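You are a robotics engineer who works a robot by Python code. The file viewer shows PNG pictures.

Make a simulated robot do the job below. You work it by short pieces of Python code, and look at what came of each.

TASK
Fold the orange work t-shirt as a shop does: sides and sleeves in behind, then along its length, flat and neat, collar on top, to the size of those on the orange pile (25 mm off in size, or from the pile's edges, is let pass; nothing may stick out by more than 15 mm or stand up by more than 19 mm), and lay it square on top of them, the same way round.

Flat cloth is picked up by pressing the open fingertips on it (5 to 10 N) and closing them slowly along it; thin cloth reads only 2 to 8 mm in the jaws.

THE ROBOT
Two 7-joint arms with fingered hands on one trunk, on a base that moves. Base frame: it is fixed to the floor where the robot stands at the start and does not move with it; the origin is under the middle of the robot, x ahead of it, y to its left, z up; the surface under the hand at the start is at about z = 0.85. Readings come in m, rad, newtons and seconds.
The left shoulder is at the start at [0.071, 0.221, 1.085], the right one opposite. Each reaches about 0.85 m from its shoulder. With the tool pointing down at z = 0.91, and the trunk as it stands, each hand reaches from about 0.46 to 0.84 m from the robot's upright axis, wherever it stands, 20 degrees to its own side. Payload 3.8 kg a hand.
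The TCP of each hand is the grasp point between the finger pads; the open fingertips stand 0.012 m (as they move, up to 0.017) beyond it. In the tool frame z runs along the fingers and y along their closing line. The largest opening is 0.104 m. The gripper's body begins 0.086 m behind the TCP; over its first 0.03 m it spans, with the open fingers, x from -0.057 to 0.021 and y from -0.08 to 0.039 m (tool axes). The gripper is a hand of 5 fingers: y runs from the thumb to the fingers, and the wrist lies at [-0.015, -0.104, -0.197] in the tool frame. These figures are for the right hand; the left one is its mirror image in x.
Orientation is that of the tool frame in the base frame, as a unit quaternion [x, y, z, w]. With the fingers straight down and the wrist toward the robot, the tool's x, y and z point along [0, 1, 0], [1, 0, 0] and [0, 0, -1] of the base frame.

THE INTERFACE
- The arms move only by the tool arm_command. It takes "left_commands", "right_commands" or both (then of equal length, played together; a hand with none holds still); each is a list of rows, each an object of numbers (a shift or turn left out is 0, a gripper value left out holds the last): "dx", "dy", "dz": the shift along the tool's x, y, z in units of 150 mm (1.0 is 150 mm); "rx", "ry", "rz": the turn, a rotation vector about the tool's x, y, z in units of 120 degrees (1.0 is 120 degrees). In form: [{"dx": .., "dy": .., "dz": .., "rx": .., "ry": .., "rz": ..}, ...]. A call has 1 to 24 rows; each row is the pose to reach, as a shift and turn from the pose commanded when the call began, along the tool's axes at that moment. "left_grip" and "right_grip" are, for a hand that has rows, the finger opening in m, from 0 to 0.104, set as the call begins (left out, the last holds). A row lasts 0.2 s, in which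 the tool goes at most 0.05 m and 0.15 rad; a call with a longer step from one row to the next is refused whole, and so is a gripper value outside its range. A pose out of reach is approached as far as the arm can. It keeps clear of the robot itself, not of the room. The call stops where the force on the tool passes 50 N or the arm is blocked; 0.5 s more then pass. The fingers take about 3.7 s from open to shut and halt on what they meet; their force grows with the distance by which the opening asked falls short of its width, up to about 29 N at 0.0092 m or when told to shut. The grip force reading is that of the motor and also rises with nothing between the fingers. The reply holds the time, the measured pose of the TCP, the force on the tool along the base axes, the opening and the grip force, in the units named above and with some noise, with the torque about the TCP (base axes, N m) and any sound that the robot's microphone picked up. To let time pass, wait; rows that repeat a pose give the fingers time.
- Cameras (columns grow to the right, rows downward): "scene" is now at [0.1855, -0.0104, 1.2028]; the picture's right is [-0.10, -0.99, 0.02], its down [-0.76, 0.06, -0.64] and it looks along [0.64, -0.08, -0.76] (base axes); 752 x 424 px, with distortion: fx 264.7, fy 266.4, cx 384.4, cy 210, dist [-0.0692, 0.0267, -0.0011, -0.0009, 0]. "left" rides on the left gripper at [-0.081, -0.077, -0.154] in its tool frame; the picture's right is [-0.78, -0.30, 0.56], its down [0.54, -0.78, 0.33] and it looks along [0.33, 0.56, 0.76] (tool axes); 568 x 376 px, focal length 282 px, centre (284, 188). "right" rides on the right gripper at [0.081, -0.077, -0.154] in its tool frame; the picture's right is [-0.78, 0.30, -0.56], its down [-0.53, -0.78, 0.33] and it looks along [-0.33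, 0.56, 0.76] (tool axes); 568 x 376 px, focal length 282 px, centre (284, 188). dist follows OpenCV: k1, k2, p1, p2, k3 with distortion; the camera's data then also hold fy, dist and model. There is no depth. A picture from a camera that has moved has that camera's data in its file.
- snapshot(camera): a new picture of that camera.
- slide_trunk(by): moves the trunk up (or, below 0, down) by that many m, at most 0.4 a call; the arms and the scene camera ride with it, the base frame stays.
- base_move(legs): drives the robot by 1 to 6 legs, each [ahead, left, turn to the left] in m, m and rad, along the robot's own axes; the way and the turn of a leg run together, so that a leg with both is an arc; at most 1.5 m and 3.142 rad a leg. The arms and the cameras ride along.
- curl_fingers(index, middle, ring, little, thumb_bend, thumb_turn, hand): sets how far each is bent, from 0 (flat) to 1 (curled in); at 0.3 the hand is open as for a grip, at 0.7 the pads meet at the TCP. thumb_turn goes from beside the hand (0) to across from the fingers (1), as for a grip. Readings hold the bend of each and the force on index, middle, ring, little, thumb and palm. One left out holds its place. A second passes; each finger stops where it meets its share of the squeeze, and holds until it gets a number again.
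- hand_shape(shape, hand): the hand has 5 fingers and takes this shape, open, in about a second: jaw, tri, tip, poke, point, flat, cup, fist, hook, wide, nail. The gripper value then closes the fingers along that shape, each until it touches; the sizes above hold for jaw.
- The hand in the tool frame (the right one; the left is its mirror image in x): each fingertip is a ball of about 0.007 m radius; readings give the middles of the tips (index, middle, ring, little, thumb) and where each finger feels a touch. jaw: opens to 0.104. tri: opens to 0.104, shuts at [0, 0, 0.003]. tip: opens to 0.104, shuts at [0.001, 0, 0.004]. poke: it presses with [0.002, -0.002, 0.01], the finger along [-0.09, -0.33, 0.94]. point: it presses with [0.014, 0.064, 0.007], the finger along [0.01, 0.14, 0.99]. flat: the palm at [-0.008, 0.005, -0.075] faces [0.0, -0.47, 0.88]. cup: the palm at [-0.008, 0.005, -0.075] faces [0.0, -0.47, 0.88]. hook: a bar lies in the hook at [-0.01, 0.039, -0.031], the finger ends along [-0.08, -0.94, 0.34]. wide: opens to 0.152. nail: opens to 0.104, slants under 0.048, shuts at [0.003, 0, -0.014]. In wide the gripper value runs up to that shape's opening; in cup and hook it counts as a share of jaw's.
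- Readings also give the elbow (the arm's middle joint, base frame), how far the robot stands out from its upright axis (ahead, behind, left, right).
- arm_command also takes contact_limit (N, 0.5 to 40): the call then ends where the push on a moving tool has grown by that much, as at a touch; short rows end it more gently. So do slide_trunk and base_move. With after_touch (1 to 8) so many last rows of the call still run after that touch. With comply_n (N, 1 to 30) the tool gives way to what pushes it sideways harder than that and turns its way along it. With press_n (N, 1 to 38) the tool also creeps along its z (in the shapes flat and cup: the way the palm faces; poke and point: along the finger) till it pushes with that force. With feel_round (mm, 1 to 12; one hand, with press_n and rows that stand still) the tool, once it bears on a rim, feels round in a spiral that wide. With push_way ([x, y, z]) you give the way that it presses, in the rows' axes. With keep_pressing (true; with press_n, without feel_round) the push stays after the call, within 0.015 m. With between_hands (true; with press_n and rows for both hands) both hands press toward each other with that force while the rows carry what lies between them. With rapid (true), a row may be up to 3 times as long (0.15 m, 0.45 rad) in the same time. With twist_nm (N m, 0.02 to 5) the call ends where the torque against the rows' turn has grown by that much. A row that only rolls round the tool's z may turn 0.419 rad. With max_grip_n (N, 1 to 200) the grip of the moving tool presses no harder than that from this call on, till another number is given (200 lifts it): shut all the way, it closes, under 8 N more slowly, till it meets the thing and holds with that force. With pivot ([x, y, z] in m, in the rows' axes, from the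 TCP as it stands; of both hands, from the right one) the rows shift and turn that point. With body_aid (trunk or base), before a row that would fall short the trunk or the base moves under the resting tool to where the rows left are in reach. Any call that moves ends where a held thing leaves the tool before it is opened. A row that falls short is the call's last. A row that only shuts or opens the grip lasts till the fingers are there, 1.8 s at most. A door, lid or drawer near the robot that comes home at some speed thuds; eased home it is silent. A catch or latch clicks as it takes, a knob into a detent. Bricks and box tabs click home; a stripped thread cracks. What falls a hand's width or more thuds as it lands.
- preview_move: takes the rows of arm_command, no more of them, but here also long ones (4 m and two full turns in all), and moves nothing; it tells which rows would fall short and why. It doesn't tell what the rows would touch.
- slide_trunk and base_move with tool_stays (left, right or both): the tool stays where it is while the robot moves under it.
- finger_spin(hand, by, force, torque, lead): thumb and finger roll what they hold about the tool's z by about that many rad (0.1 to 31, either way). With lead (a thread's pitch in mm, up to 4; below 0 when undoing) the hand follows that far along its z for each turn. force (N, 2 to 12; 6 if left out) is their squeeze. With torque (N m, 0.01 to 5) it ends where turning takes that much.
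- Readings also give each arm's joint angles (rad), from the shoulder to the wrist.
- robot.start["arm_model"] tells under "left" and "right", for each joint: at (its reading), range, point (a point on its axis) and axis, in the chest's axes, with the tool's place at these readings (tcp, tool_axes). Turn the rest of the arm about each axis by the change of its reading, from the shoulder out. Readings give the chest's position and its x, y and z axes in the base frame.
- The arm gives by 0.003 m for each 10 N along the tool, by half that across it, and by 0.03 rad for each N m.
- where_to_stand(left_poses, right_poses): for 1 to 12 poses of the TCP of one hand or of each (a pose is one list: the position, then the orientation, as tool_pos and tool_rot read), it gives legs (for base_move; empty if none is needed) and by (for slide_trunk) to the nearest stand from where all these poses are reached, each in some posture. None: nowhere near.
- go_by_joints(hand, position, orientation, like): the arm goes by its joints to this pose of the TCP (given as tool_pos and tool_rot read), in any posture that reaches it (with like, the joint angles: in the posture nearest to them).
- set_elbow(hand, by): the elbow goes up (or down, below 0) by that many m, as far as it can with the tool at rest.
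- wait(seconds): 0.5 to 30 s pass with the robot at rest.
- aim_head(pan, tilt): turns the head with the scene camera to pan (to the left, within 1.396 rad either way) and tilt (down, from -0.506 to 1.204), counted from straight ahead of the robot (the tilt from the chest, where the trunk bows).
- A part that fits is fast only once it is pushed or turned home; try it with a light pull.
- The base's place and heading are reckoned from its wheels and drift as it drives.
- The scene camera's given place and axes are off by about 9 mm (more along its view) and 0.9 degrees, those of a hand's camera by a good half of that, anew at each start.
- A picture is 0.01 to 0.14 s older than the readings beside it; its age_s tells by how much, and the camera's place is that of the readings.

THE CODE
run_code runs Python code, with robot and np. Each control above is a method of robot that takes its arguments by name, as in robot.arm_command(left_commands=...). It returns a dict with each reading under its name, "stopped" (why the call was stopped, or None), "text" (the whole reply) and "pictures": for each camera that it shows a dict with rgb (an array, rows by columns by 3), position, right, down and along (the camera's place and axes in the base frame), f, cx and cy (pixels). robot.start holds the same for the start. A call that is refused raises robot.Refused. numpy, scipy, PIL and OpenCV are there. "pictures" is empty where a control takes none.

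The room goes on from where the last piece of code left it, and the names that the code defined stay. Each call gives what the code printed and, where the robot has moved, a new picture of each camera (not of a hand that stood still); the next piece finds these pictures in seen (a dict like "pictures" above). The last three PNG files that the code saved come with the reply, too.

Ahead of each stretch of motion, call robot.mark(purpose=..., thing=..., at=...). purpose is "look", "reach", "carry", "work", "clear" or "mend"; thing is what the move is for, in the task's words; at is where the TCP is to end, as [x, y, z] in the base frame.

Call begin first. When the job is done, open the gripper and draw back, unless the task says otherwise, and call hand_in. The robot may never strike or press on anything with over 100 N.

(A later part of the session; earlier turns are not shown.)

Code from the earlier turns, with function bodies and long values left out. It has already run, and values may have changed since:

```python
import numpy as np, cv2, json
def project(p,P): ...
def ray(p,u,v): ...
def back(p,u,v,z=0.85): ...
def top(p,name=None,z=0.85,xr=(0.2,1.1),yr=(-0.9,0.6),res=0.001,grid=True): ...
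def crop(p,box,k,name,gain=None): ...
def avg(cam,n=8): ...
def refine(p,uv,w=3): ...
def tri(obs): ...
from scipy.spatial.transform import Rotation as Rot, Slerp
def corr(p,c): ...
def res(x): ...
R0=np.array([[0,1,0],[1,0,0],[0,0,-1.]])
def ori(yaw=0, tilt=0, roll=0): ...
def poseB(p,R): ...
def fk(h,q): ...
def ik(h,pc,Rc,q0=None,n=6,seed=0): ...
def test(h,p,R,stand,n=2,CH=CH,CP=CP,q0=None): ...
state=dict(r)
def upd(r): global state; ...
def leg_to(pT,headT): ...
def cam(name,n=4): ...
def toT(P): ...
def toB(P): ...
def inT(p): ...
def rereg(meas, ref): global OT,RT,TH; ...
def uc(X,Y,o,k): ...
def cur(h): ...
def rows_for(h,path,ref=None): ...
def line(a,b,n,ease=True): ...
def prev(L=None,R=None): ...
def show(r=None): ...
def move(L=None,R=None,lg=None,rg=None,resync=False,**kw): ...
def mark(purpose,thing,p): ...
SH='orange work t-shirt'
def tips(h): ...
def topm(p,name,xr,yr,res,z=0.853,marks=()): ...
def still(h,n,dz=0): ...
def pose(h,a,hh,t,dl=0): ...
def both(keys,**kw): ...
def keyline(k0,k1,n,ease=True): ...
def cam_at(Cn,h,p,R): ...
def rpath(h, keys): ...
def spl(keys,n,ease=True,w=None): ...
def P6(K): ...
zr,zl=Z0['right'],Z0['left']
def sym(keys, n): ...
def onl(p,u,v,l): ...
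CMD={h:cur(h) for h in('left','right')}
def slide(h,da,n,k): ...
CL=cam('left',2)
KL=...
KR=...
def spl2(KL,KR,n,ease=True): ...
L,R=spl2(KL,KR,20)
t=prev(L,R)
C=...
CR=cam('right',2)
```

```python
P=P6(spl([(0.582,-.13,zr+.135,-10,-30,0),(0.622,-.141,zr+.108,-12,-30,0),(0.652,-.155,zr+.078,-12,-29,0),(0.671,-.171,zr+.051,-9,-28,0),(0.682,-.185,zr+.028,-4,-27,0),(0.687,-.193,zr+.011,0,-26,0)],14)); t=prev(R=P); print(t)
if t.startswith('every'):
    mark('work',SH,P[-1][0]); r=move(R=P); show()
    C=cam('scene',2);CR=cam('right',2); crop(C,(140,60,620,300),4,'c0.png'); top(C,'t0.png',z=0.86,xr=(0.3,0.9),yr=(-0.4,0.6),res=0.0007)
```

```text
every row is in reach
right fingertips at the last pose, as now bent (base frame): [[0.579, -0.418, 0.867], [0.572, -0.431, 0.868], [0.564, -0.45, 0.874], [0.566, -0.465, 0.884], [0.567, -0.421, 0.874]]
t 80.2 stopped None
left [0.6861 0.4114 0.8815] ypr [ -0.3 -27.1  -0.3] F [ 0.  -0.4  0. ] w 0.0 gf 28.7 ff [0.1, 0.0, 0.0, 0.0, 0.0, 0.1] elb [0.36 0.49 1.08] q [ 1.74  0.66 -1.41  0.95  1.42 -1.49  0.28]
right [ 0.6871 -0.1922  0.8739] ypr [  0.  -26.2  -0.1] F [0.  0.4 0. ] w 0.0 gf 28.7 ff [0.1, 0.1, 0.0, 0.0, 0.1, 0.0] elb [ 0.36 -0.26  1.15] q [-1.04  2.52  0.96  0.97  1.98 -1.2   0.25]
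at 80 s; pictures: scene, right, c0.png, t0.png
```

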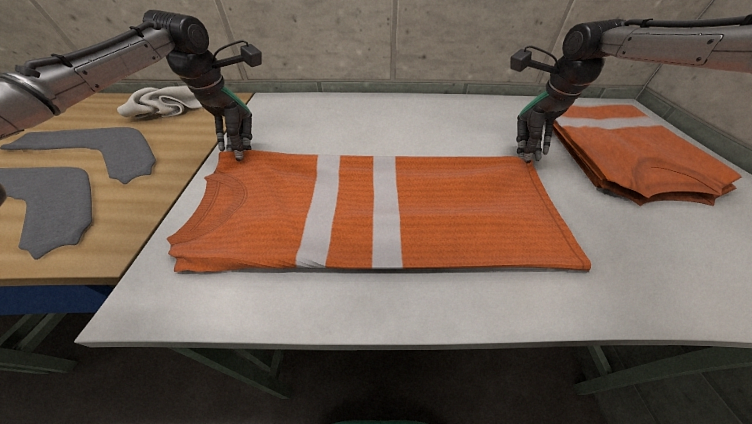

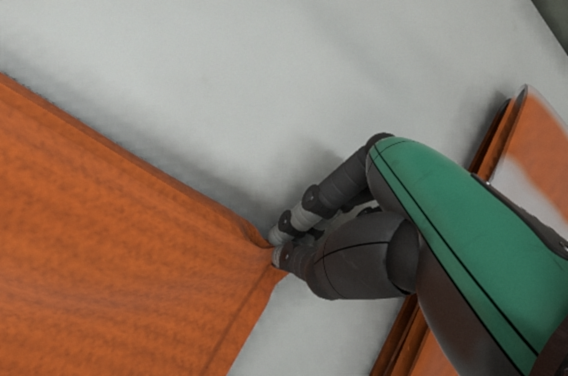

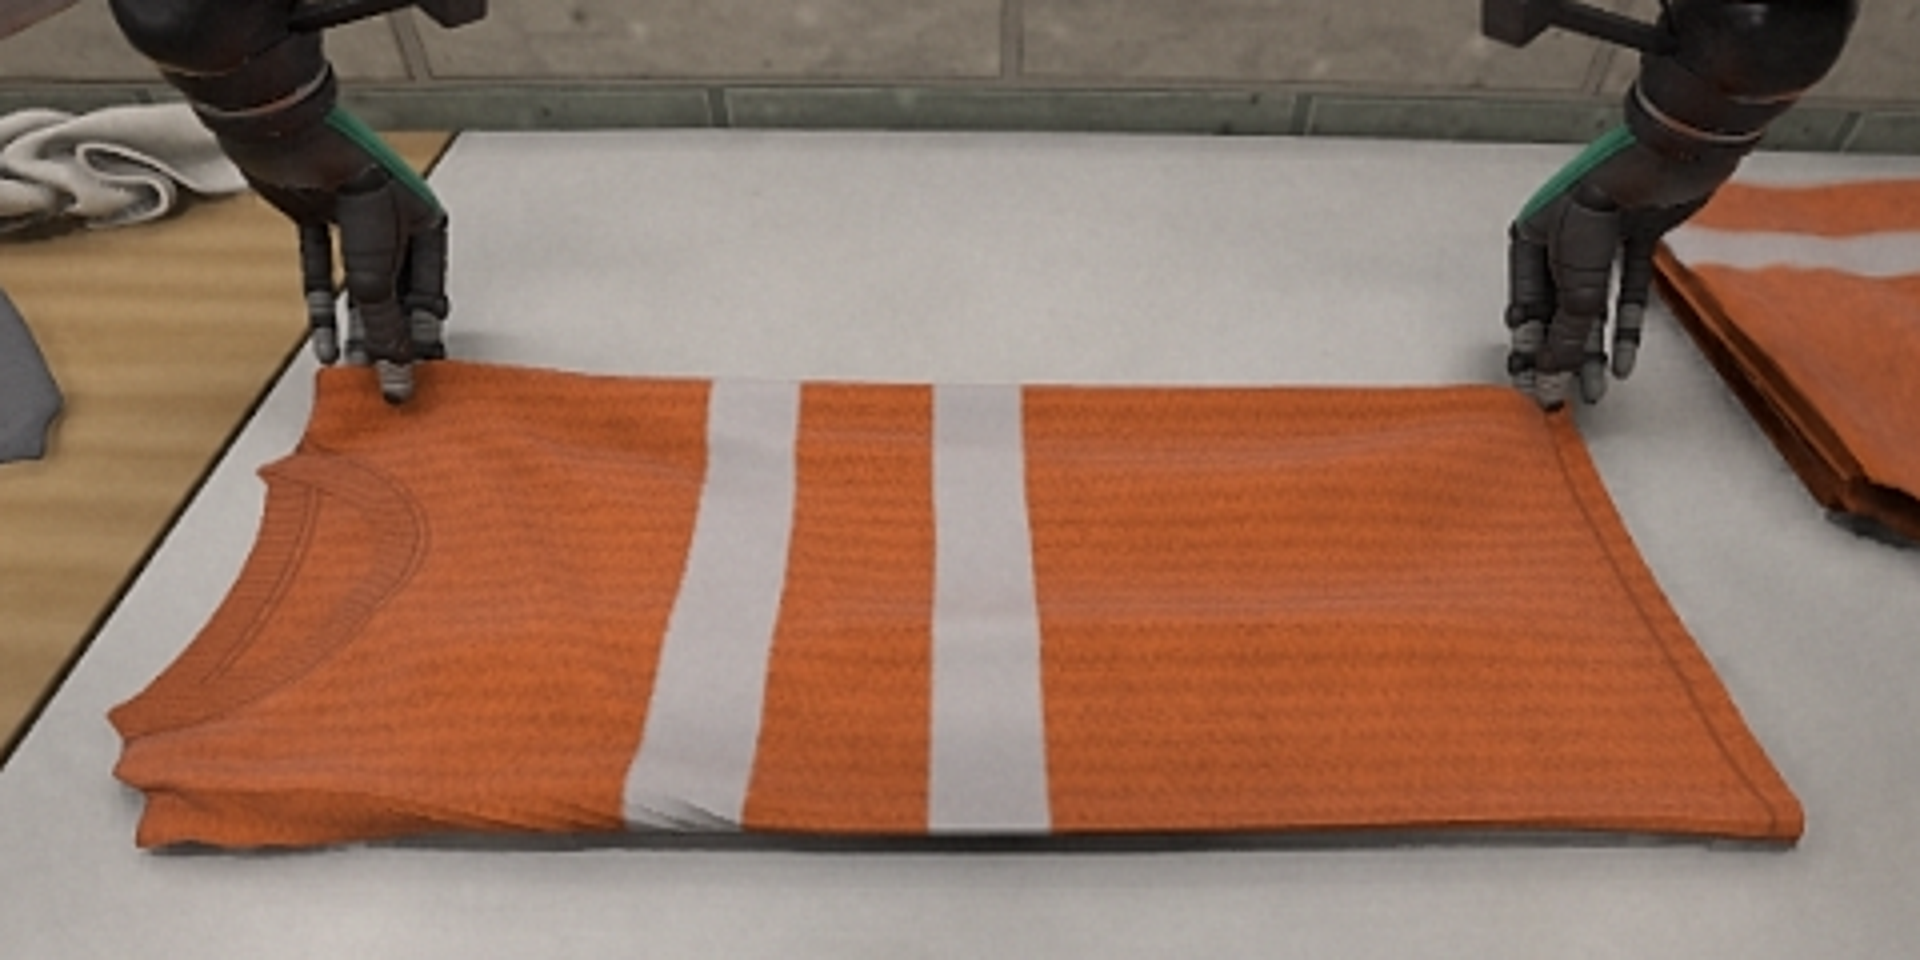

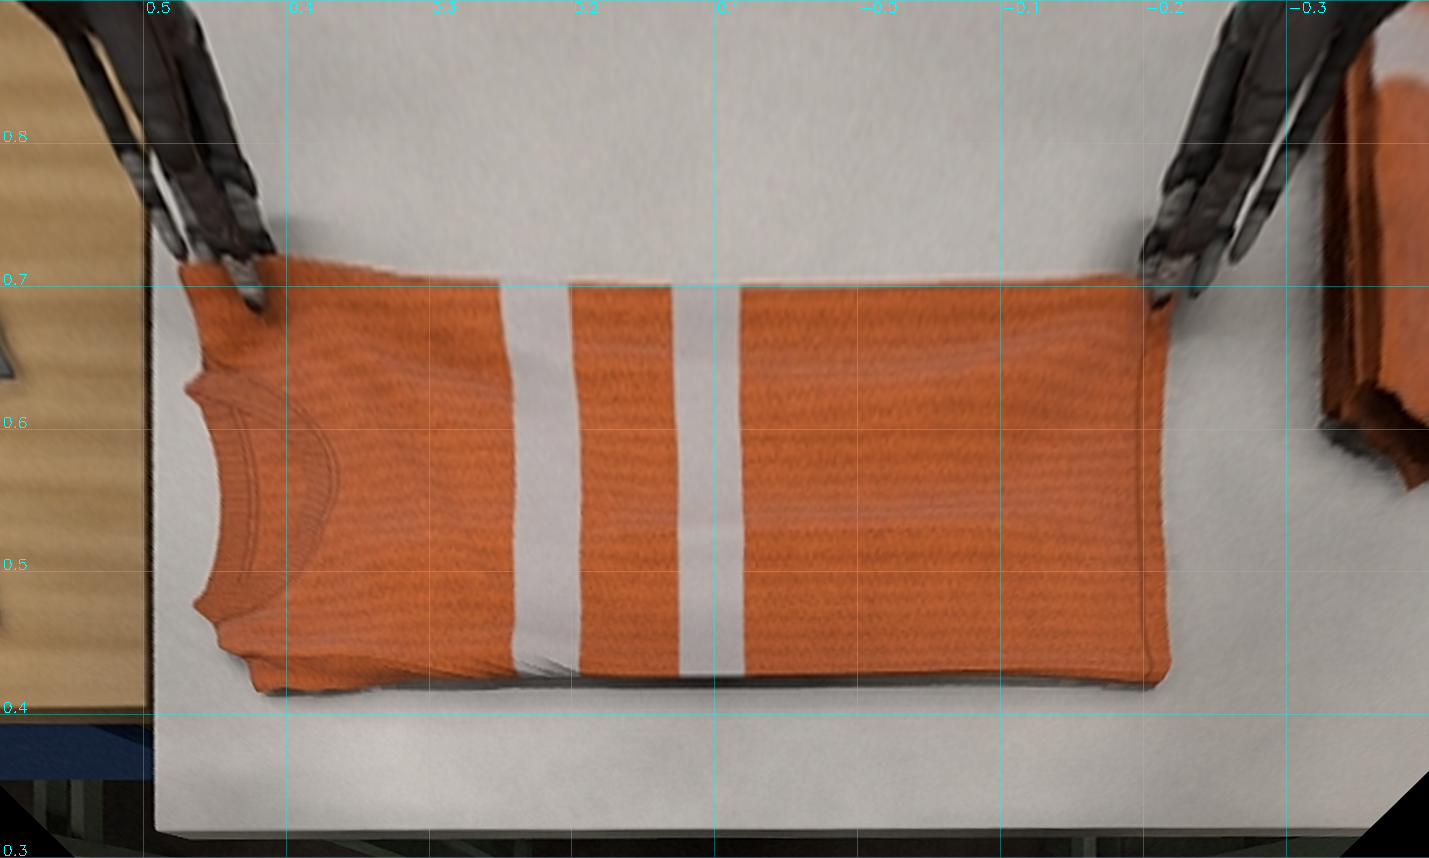

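```python
LL={'left':0.412,'right':-0.193}
mark('clear',SH,[0.69,-0.22,zr+.08])
r=move(still('left',5),still('right',5),0.035,0.035)
L,R=sym([(0.687,.012,0,-26),(0.702,.017,.008,-16),(0.706,.045,.022,-8),(0.69,.08,.028,0)],7); t=prev(L,R); print(t)
if t.startswith('every'):
    r=move(L,R); show()
    C=cam('scene');CR=cam('right');CL=cam('left'); crop(C,(140,100,620,300),4,'c0.png',1.2); top(C,'t0.png',z=0.86,xr=(0.3,0.9),yr=(-0.4,0.6),res=0.0007)
```

```text
every row is in reach
left fingertips at the last pose, as now bent (base frame): [[0.823, 0.152, 0.946], [0.83, 0.168, 0.945], [0.835, 0.183, 0.949], [0.842, 0.197, 0.961], [0.778, 0.176, 0.947]]
right fingertips at the last pose, as now bent (base frame): [[0.592, -0.454, 0.939], [0.587, -0.47, 0.94], [0.581, -0.485, 0.943], [0.577, -0.501, 0.955], [0.543, -0.442, 0.94]]
t 84.0 stopped None
left [0.6901 0.4392 0.949 ] ypr [-0.1 -0.  -0.4] F [ 0.   0.  -0.2] w 0.0369 gf 0.2 ff [0.0, 0.1, 0.0, 0.0, 0.0, 0.0] elb [0.28 0.57 1.09] q [ 1.76  1.05 -1.36  1.51  1.26 -1.18  0.49]
right [ 0.691  -0.2203  0.9426] ypr [-0.2 -0.2 -0. ] F [ 0.2 -0.2  0.4] w 0.0354 gf 0.0 ff [0.1, 0.1, 0.0, 0.0, 0.0, 0.0] elb [ 0.28 -0.34  1.17] q [-0.75  2.17  0.89  1.51  1.6  -0.86  0.54]
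at 84 s; pictures: scene, right, left, c0.png, t0.png
```

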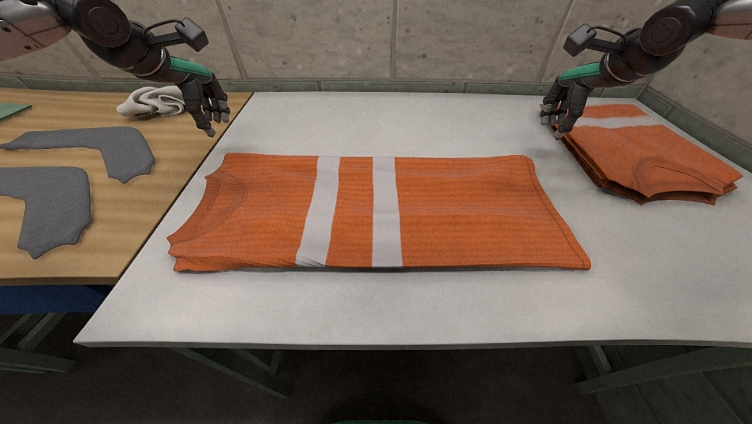

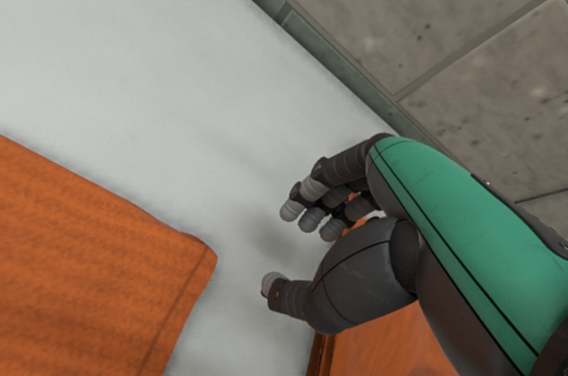

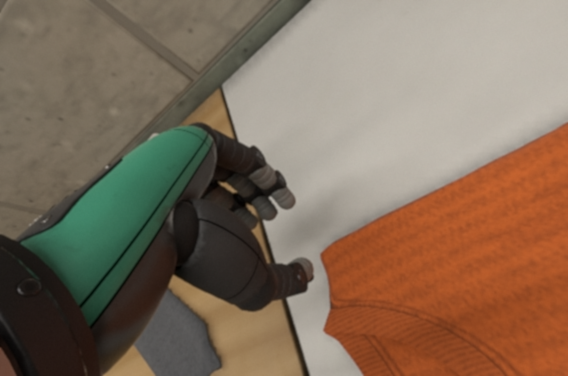

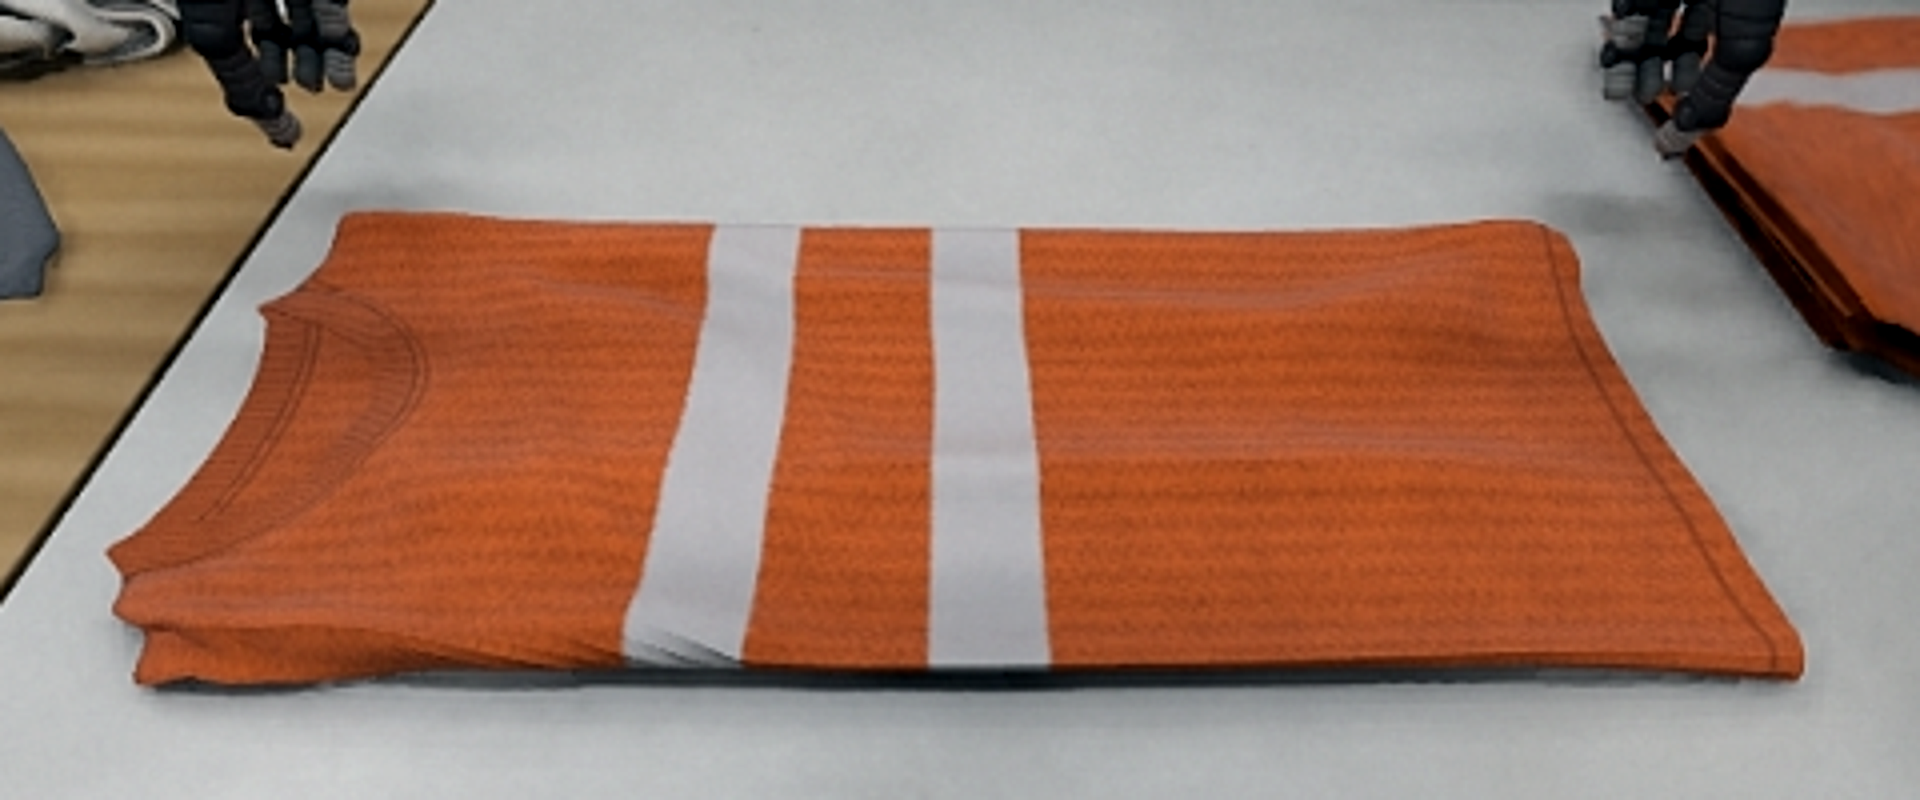

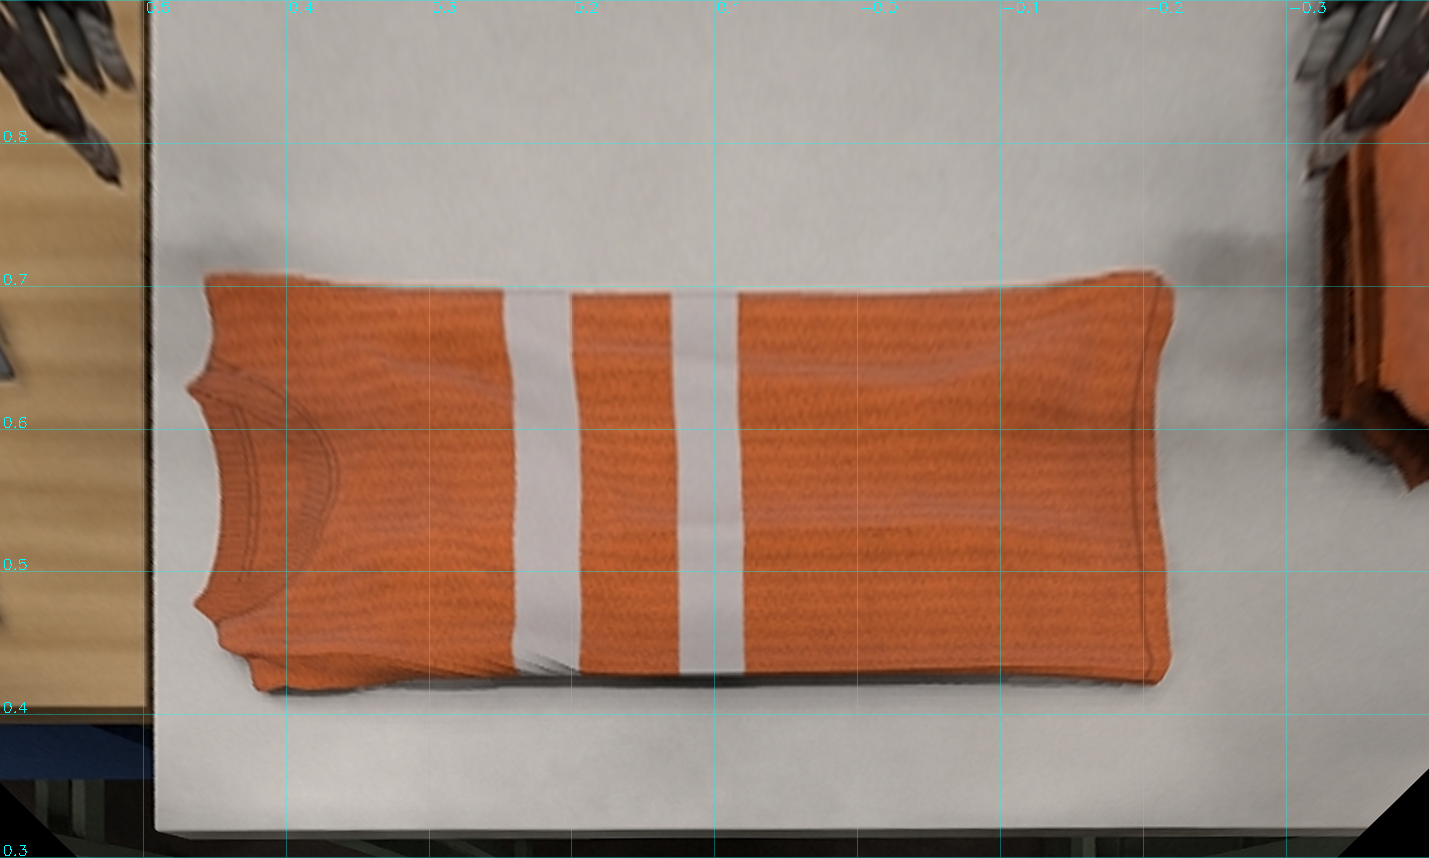

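```python
print(state['trunk travel left (down, up)'],toT(state['chest position']),state['stands out'])
for a,t in[(0.80,0),(0.84,0),(0.88,0),(0.92,0),(0.88,20),(0.92,20),(0.92,35),(0.96,35)]:
    print('--',a,t); print(prev(L=[(np.array([a,0.25,0.91]),ori(0,t))]).split('\nleft fingertips')[0])
for t in(0,20,35):
    print(t,robot.where_to_stand(left_poses=[poseB([0.905,-0.355,0.91],ori(0,t))],right_poses=[poseB([0.905,-0.595,0.91],ori(0,t))])['text'])
```

```text
[-0.169, 0.287] [0.07459699 0.11197864 1.0924    ] [0.71, 0.36, 0.53, 0.52]
-- 0.8 0
every row is in reach
-- 0.84 0
left hand would fall short: row 1 (row 1: the arm is stretched; short by 0.006 m and 0.0 rad; the last pose is in reach with the trunk moved by -0.05 m; with body_aid the robot looks for a place from which the rows are in reach)
-- 0.88 0
left hand would fall short: row 1 (row 1: the arm is stretched; short by 0.06 m and 0.0 rad; no clear posture reaches the last pose from here; it does with the base 0.1 m ahead and 0.0 to the left; with body_aid the robot looks for a place from which the rows are in reach)
-- 0.92 0
left hand would fall short: row 1 (row 1: the arm is stretched; short by 0.107 m and 0.0 rad; no clear posture reaches the last pose from here; it does with the base 0.1 m ahead and 0.0 to the left and the trunk moved by -0.15; with body_aid the robot looks for a place from which the rows are in reach)
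-- 0.88 20
every row is in reach
-- 0.92 20
left hand would fall short: row 1 (row 1: the arm is stretched; short by 0.036 m and 0.035 rad; the last pose is in reach with the trunk moved by -0.1 m; with body_aid the robot looks for a place from which the rows are in reach)
-- 0.92 35
every row is in reach
-- 0.96 35
left hand would fall short: row 1 (row 1: the arm is stretched; short by 0.048 m and 0.087 rad; the last pose is in reach with the trunk moved by -0.1 m; with body_aid the robot looks for a place from which the rows are in reach)
0 legs: [[0.225, -0.45, 0.0]]
by: 0.0
20 legs: [[0.225, -0.375, 0.0]]
by: 0.0
35 legs: [[0.225, -0.375, 0.0]]
by: 0.0
at 84 s; pictures: scene
```

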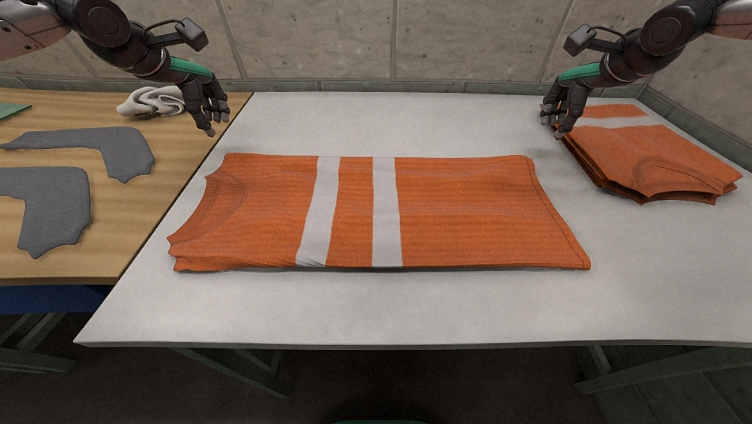

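```python
mark('reach',SH,[0.60,0.09,0.93])
r=upd(robot.hand_shape(shape='flat',hand='left')); r=upd(robot.hand_shape(shape='flat',hand='right')); show()
print(state['left_fingertips'],state['right_fingertips'])
C=cam('scene',2); crop(C,(100,20,660,200),3,'c0.png')
```

```text
t 85.8 stopped None
left [0.6902 0.4394 0.9492] ypr [-0.1 -0.1 -0.3] F [ 0.1  0.  -0.2] w 0.0 gf 0.0 ff [0.0, 0.1, 0.1, 0.0, 0.1, 0.0] elb [0.28 0.57 1.09] q [ 1.76  1.05 -1.36  1.51  1.26 -1.18  0.49]
right [ 0.691  -0.2203  0.9426] ypr [-0.2 -0.3 -0.1] F [ 0.1 -0.1  0.2] w 0.096 gf 0.0 ff [0.0, 0.0, 0.0, 0.0, 0.0, 0.1] elb [ 0.28 -0.34  1.17] q [-0.75  2.17  0.89  1.51  1.6  -0.86  0.54]
[[-0.0124, 0.0958, -0.0243], [0.0113, 0.1058, -0.0198], [0.0332, 0.0984, -0.0242], [0.055, 0.0758, -0.0357], [-0.0401, 0.0568, -0.047]] [[0.0115, 0.092, -0.0204], [-0.011, 0.1026, -0.0153], [-0.0321, 0.0907, -0.0169], [-0.0536, 0.0718, -0.032], [0.0469, 0.0529, -0.0465]]
at 86 s; pictures: scene, right, left, c0.png
```

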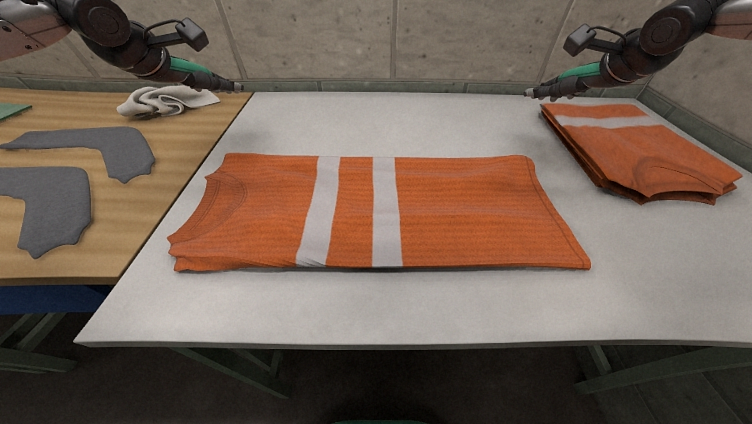

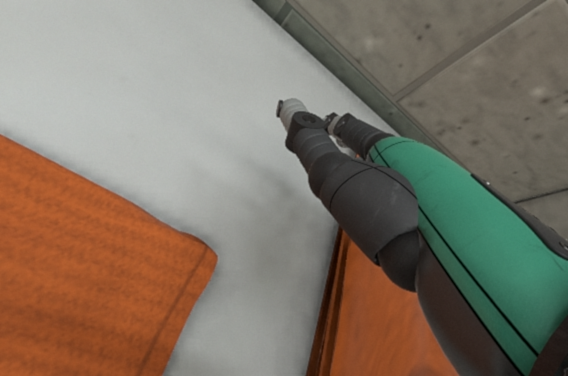

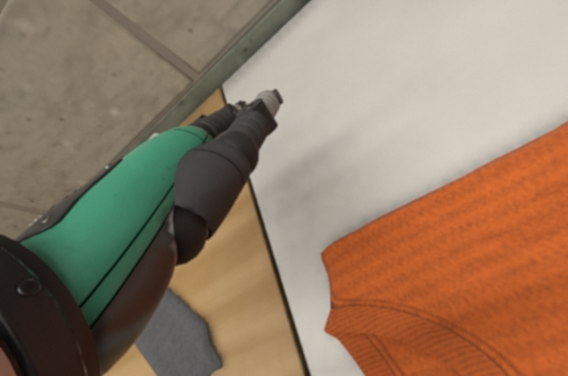

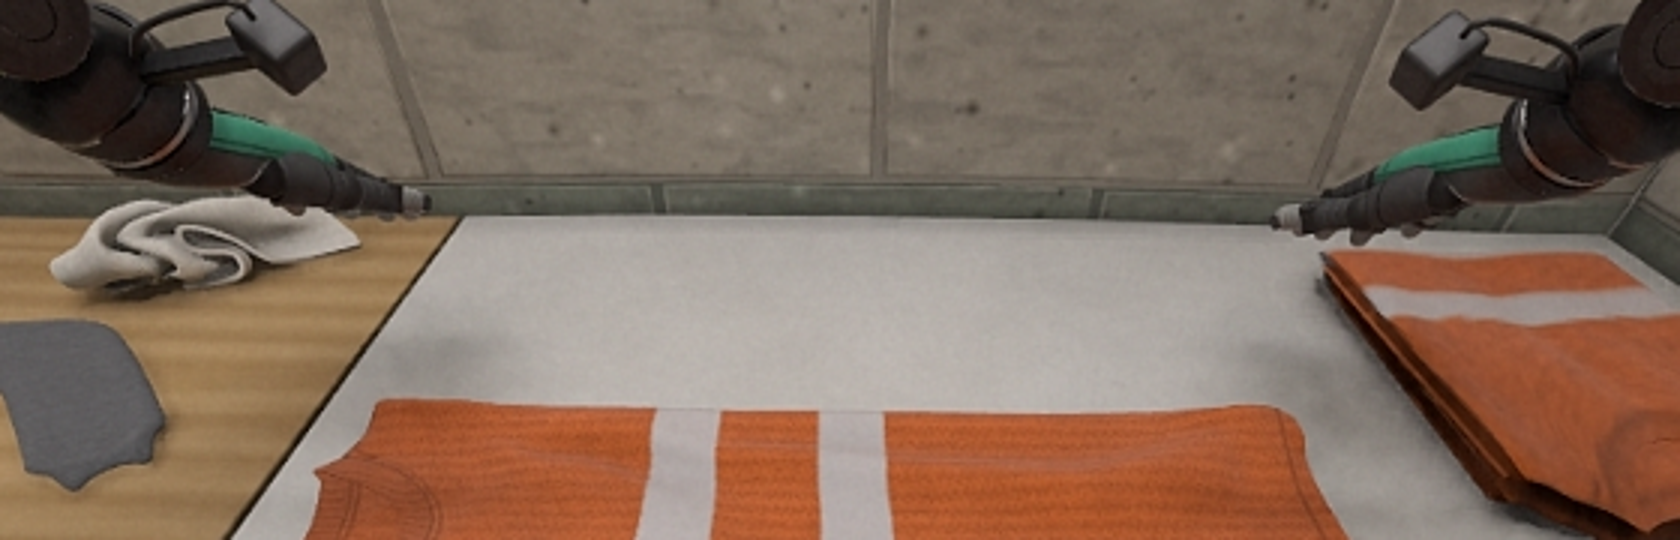

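```python
TIP={'left':np.array([0.0113,0.1058,-0.0198]),'right':np.array([-0.0113,0.1058,-0.0198])}
ZT={'left':0.8595,'right':0.8515}   # table level as each arm reads it
def fpose(h,a,l,gap,yaw,tilt=17,roll=0):
    R=ori(yaw,tilt,roll); return (np.array([a,l,ZT[h]+0.007+gap])-R.apply(TIP[h]),R)
def k6(P):
    e=(P[1]*Rot.from_matrix(R0).inv()).as_euler('ZYX',degrees=True); return tuple(P[0])+(e[0],-e[1],e[2])
def thru(Ls,Rs,n,ease=True): return spl2([k6(CMD['left'])]+[k6(p) for p in Ls],[k6(CMD['right'])]+[k6(p) for p in Rs],n,ease)
def steps(h,P):
    Q=[CMD[h]]+list(P); return round(max(np.linalg.norm(a[0]-b[0]) for a,b in zip(Q,Q[1:])),3),round(max((a[1].inv()*b[1]).magnitude() for a,b in zip(Q,Q[1:])),3)
L,R=thru([fpose('left',.70,.21,.06,-27,15),fpose('left',.69,.155,.02,-30),fpose('left',.69,.155,.008,-30)],[fpose('right',.70,.01,.06,27,15),fpose('right',.69,.065,.02,30),fpose('right',.69,.065,.008,30)],11)
print(steps('left',L),steps('right',R))
t=prev(L+[fpose('left',.692,.45,.006,-20)],R+[fpose('right',.692,-.225,.006,20)]); print(t)
if t.startswith('every'):
    mark('reach',SH,R[-1][0]); r=move(L,R); show()
    mark('work',SH,R[-1][0]); r=move(still('left',4),still('right',4),press_n=3,resync=True); show()
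    for h in('left','right'): print(tips(h).round(4))
    C=cam('scene',2); crop(C,(140,100,620,300),4,'c0.png',1.2)
```

```text
(np.float64(0.034), 0.084) (np.float64(0.034), 0.084)
every row is in reach
left fingertips at the last pose, as now bent (base frame): [[0.784, 0.164, 0.873], [0.808, 0.174, 0.871], [0.815, 0.197, 0.874], [0.81, 0.23, 0.878], [0.733, 0.172, 0.884]]
right fingertips at the last pose, as now bent (base frame): [[0.555, -0.432, 0.861], [0.565, -0.455, 0.859], [0.553, -0.476, 0.857], [0.531, -0.498, 0.866], [0.51, -0.396, 0.874]]
t 89.1 stopped None
left [0.602  0.1923 0.8255] ypr [-29.7  17.   -0.2] F [ 0.1 -0.3  0.1] w 0.0 gf 0.0 ff [0.0, 0.0, 0.0, 0.1, 0.1, 0.1] elb [0.29 0.56 1.02] q [ 1.41  0.96 -1.46  2.04  0.62 -0.74  0.88]
right [0.6018 0.0269 0.8164] ypr [29.8 17.  -0.2] F [0. 0. 1.] w 0.096 gf 0.1 ff [0.0, 0.0, 0.0, 0.0, 0.0, 0.0] elb [ 0.32 -0.31  1.14] q [-1.03  2.31  0.86  2.03  0.39 -0.52  1.51]
t 90.3 stopped None
left [0.6018 0.1927 0.8211] ypr [-29.7  17.   -0.2] F [0.1 0.1 0.1] w 0.0 gf 0.1 ff [0.0, 0.0, 0.0, 0.0, 0.0, 0.0] elb [0.29 0.56 1.02] q [ 1.4   0.96 -1.46  2.03  0.61 -0.73  0.88]
right [0.6013 0.0271 0.8134] ypr [29.8 16.9 -0.3] F [-0.2 -0.1  1. ] w 0.096 gf 0.1 ff [0.0, 0.0, 0.0, 0.1, 0.0, 0.0] elb [ 0.32 -0.31  1.13] q [-1.04  2.31  0.87  2.03  0.38 -0.52  1.51]
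[[0.669  0.1402 0.8724]
 [0.6903 0.1553 0.871 ]
 [0.6939 0.1785 0.8729]
 [0.6829 0.2106 0.8788]
 [0.6172 0.138  0.8828]]
[[0.6684 0.0793 0.865 ]
 [0.6901 0.0641 0.863 ]
 [0.6926 0.0416 0.8645]
 [0.682  0.0105 0.8709]
 [0.6147 0.0828 0.8749]]
at 90 s; pictures: scene, right, left, c0.png
```

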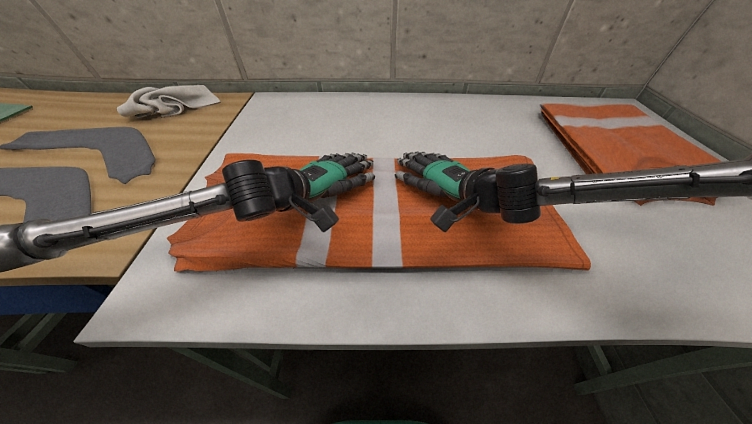

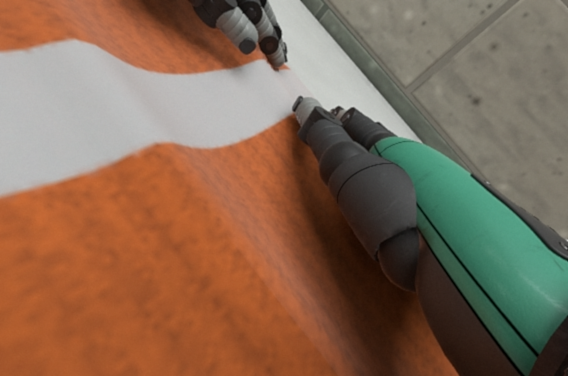

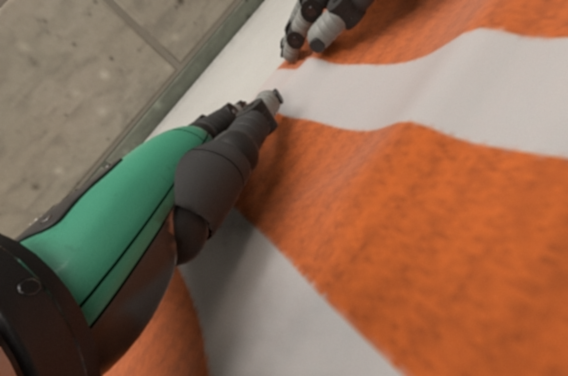

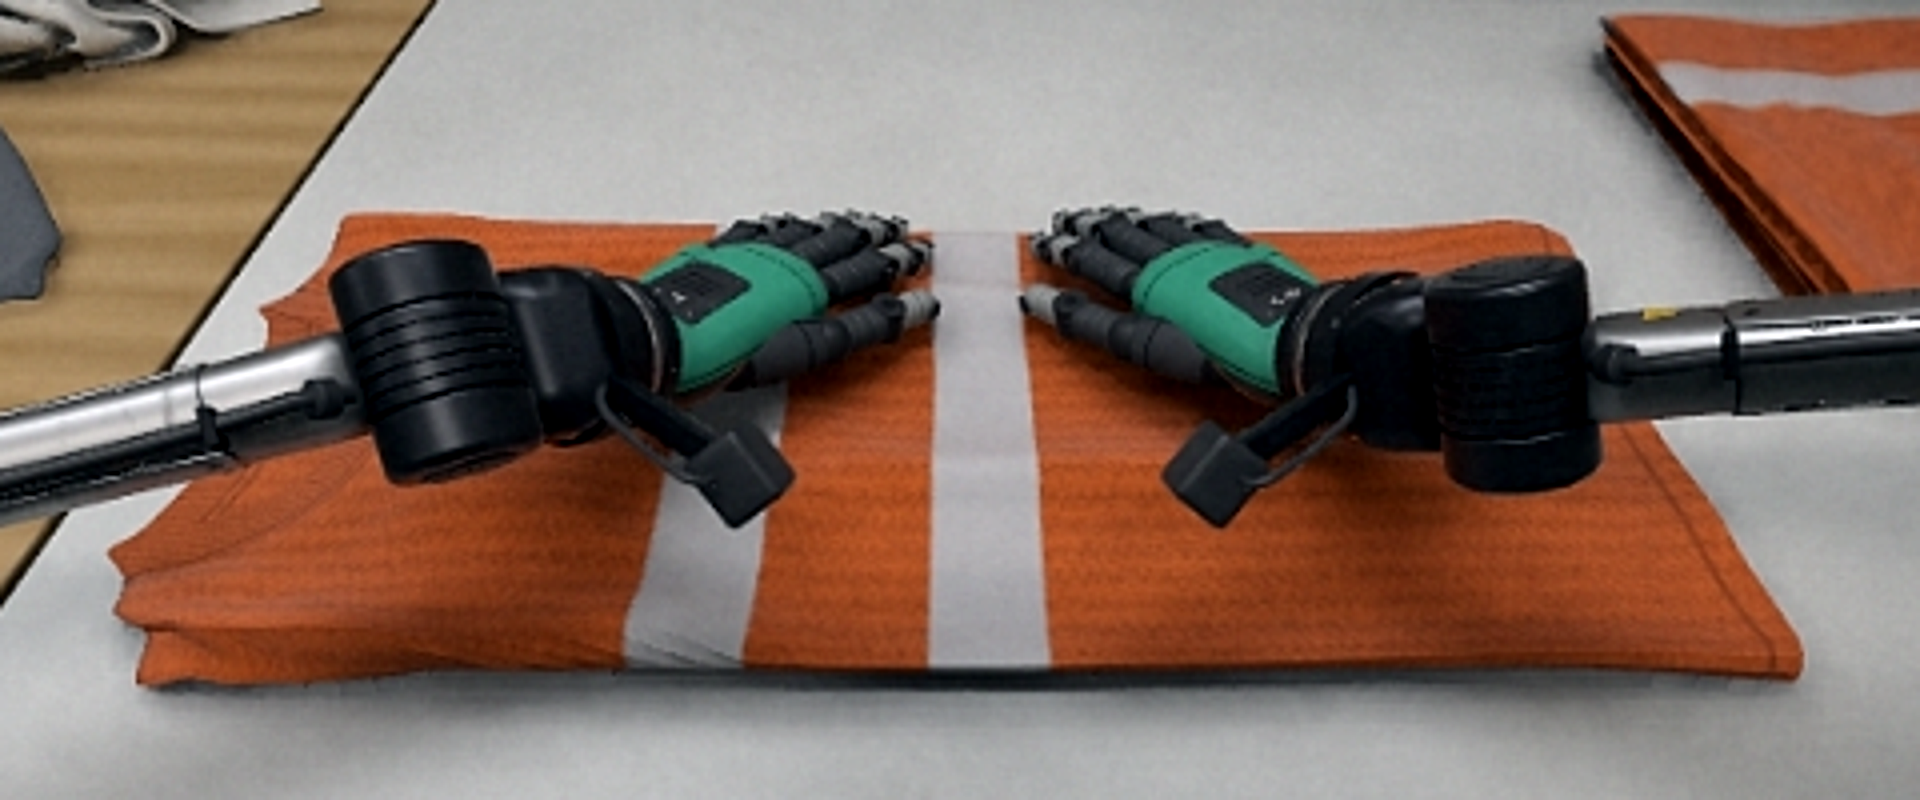

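```python
C_before=C
L,R=thru([fpose('left',.69,.17,.0055,-30),fpose('left',.69,.27,.0055,-27)],[fpose('right',.69,.05,.0055,30),fpose('right',.69,-.06,.0055,27)],7)
mark('work',SH,R[-1][0]); r=move(L,R); show()
C=cam('scene',2);CR=cam('right',2);CL=cam('left',2); crop(C,(140,100,620,300),4,'c0.png',1.2)
```

```text
t 92.3 stopped None
left [0.5997 0.3035 0.8222] ypr [-27.3  17.2  -0.2] F [ 0.1 -0.3  0.2] w 0.0 gf 0.1 ff [0.1, 0.1, 0.0, 0.0, 0.0, 0.1] elb [0.22 0.6  1.04] q [ 1.41  1.26 -1.47  2.05  0.82 -0.54  0.66]
right [ 0.601  -0.0924  0.814 ] ypr [27.2 17.1  0.5] F [-0.5  0.   0.7] w 0.096 gf 0.0 ff [0.0, 0.0, 0.0, 0.0, 0.0, 0.1] elb [ 0.25 -0.36  1.14] q [-0.78  2.05  0.56  2.03  0.38 -0.28  1.4 ]
at 92 s; pictures: scene, right, left, c0.png
```

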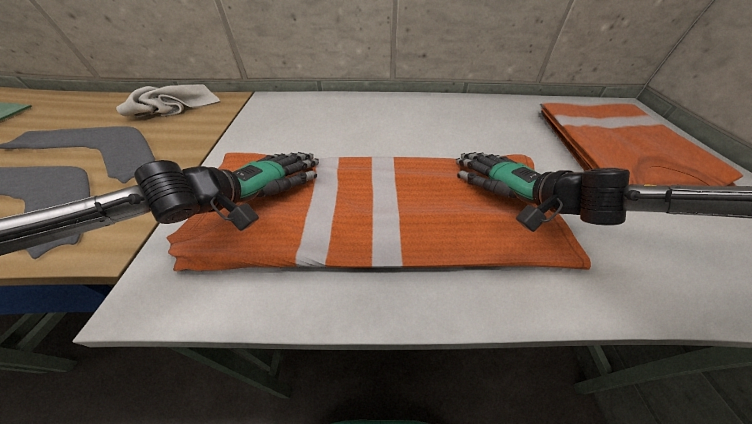

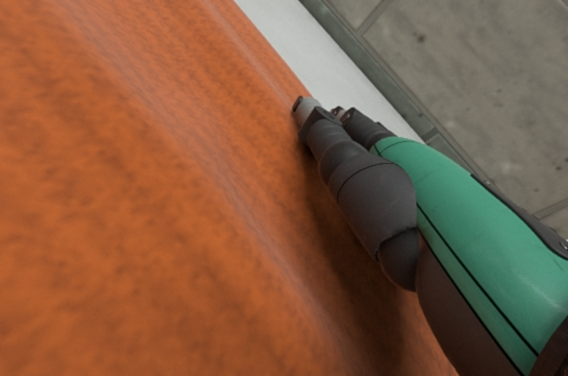

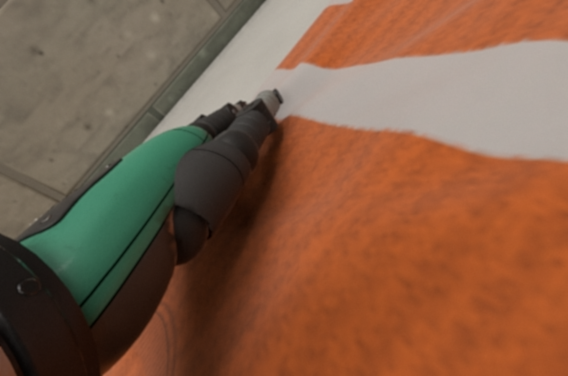

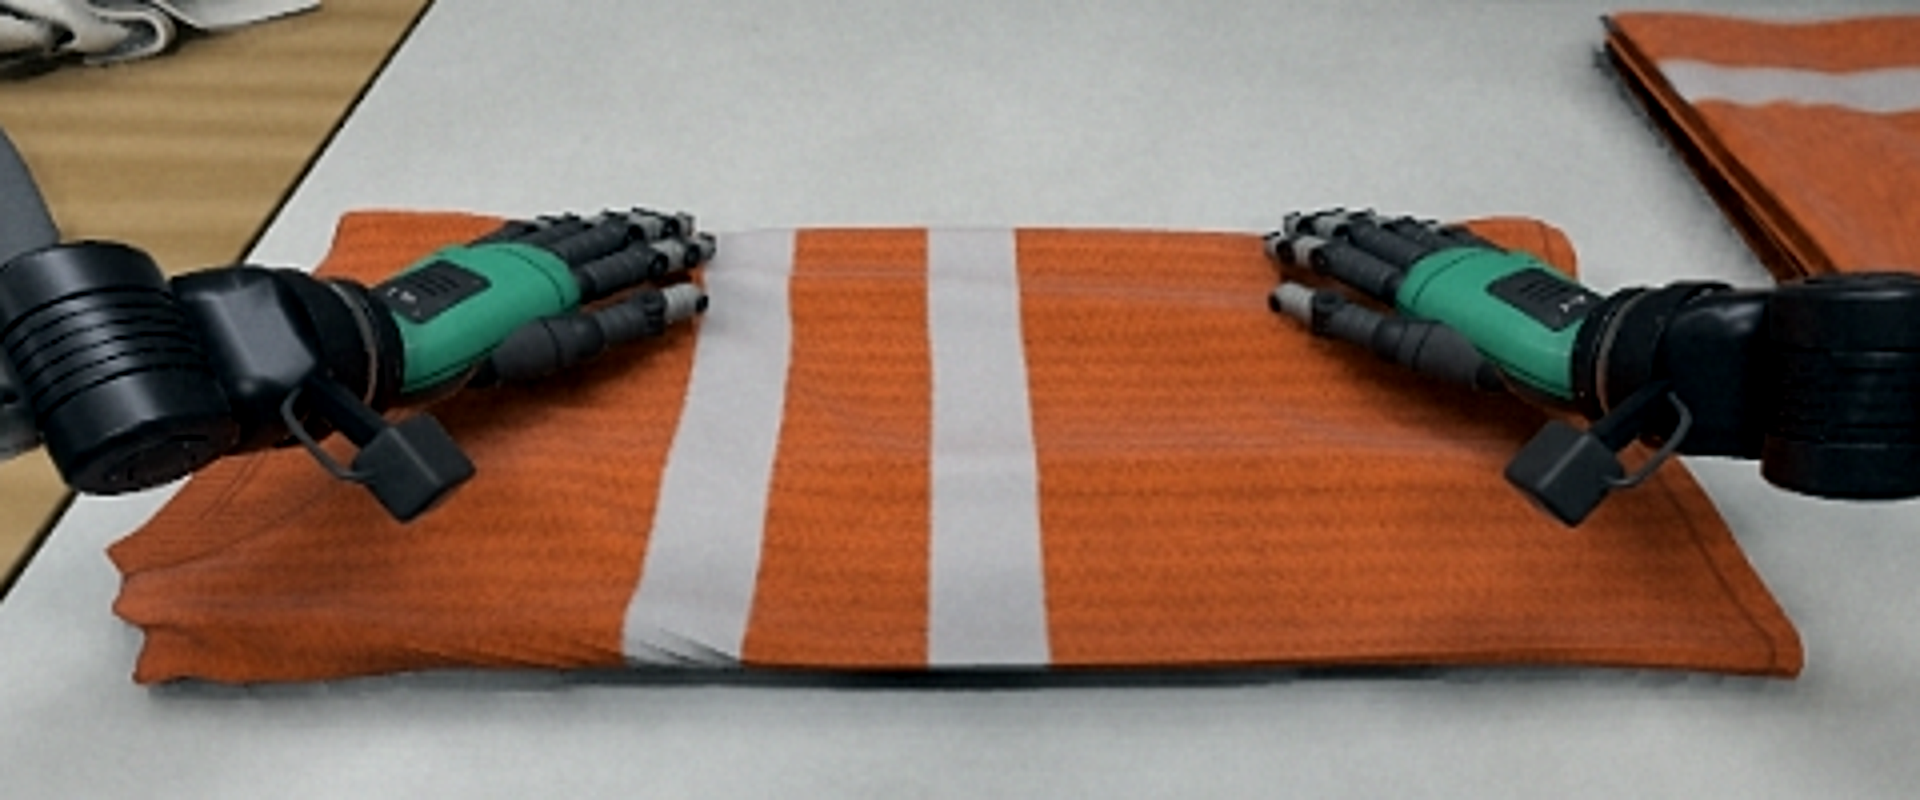

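```python
crop(CL,(250,0,568,200),5,'c0.png',1.5)
def edge_profile(Cs,Ch,l0,arange,sign,zs=np.arange(0.846,0.90,0.0005)):
    # for each a: find l of the stripe edge seen from the scene camera at each z, and test the edge in the hand camera
    out=[]
    bs=Cs['rgb'][...,2].astype('f4')/(Cs['rgb'][...,0].astype('f4')+1); bh=Ch['rgb'][...,2].astype('f4')/(Ch['rgb'][...,0].astype('f4')+1)
    def samp(im,p,P):
        uv,_=project(p,P); return cv2.remap(im,uv[None,:,0].astype('f4'),uv[None,:,1].astype('f4'),cv2.INTER_LINEAR,borderValue=np.nan)[0]
    for a in arange:
        ls=l0+np.arange(-.015,.015,.0003); le=[]
        for z in zs:
            v=samp(bs,Cs,np.c_[np.full_like(ls,a),ls,np.full_like(ls,z)]); i=np.where(np.diff(np.sign(v-0.62))*sign>0)[0]; le.append(ls[i[0]] if len(i) else np.nan)
        le=np.array(le); v=samp(bh,Ch,np.c_[np.full_like(zs,a),np.nan_to_num(le,nan=l0),zs]); i=np.where(np.abs(np.diff(np.sign(v-0.62)))==2)[0]
        out.append((round(a,3),[(round(zs[j],4),round(le[j],3)) for j in i]))
    return out
for o in edge_profile(C,CL,0.198,np.arange(0.55,0.705,0.01),1): print(o[0],[(float(a),float(b)) for a,b in o[1]])
```

```text
0.55 [(0.8615, 0.194)]
0.56 [(0.8615, 0.194)]
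0.57 [(0.862, 0.194)]
0.58 [(0.861, 0.194)]
0.59 [(0.86, 0.195), (0.8935, 0.191)]
0.6 [(0.8595, 0.196), (0.8955, 0.192)]
0.61 [(0.859, 0.196), (0.894, 0.193)]
0.62 [(0.859, 0.198), (0.8905, 0.193)]
0.63 [(0.8615, 0.2), (0.887, 0.194)]
0.64 [(0.8655, 0.2), (0.884, 0.196)]
0.65 [(0.8665, 0.2), (0.8805, 0.197)]
0.66 [(0.866, 0.2), (0.877, 0.198)]
0.67 [(0.8635, 0.201), (0.8735, 0.199)]
0.68 [(0.8635, 0.202), (0.8705, nan)]
0.69 [(0.8615, 0.2), (0.867, nan)]
0.7 [(0.8545, 0.196), (0.855, 0.184), (0.8605, nan), (0.8635, nan)]
at 92 s; pictures: c0.png
```

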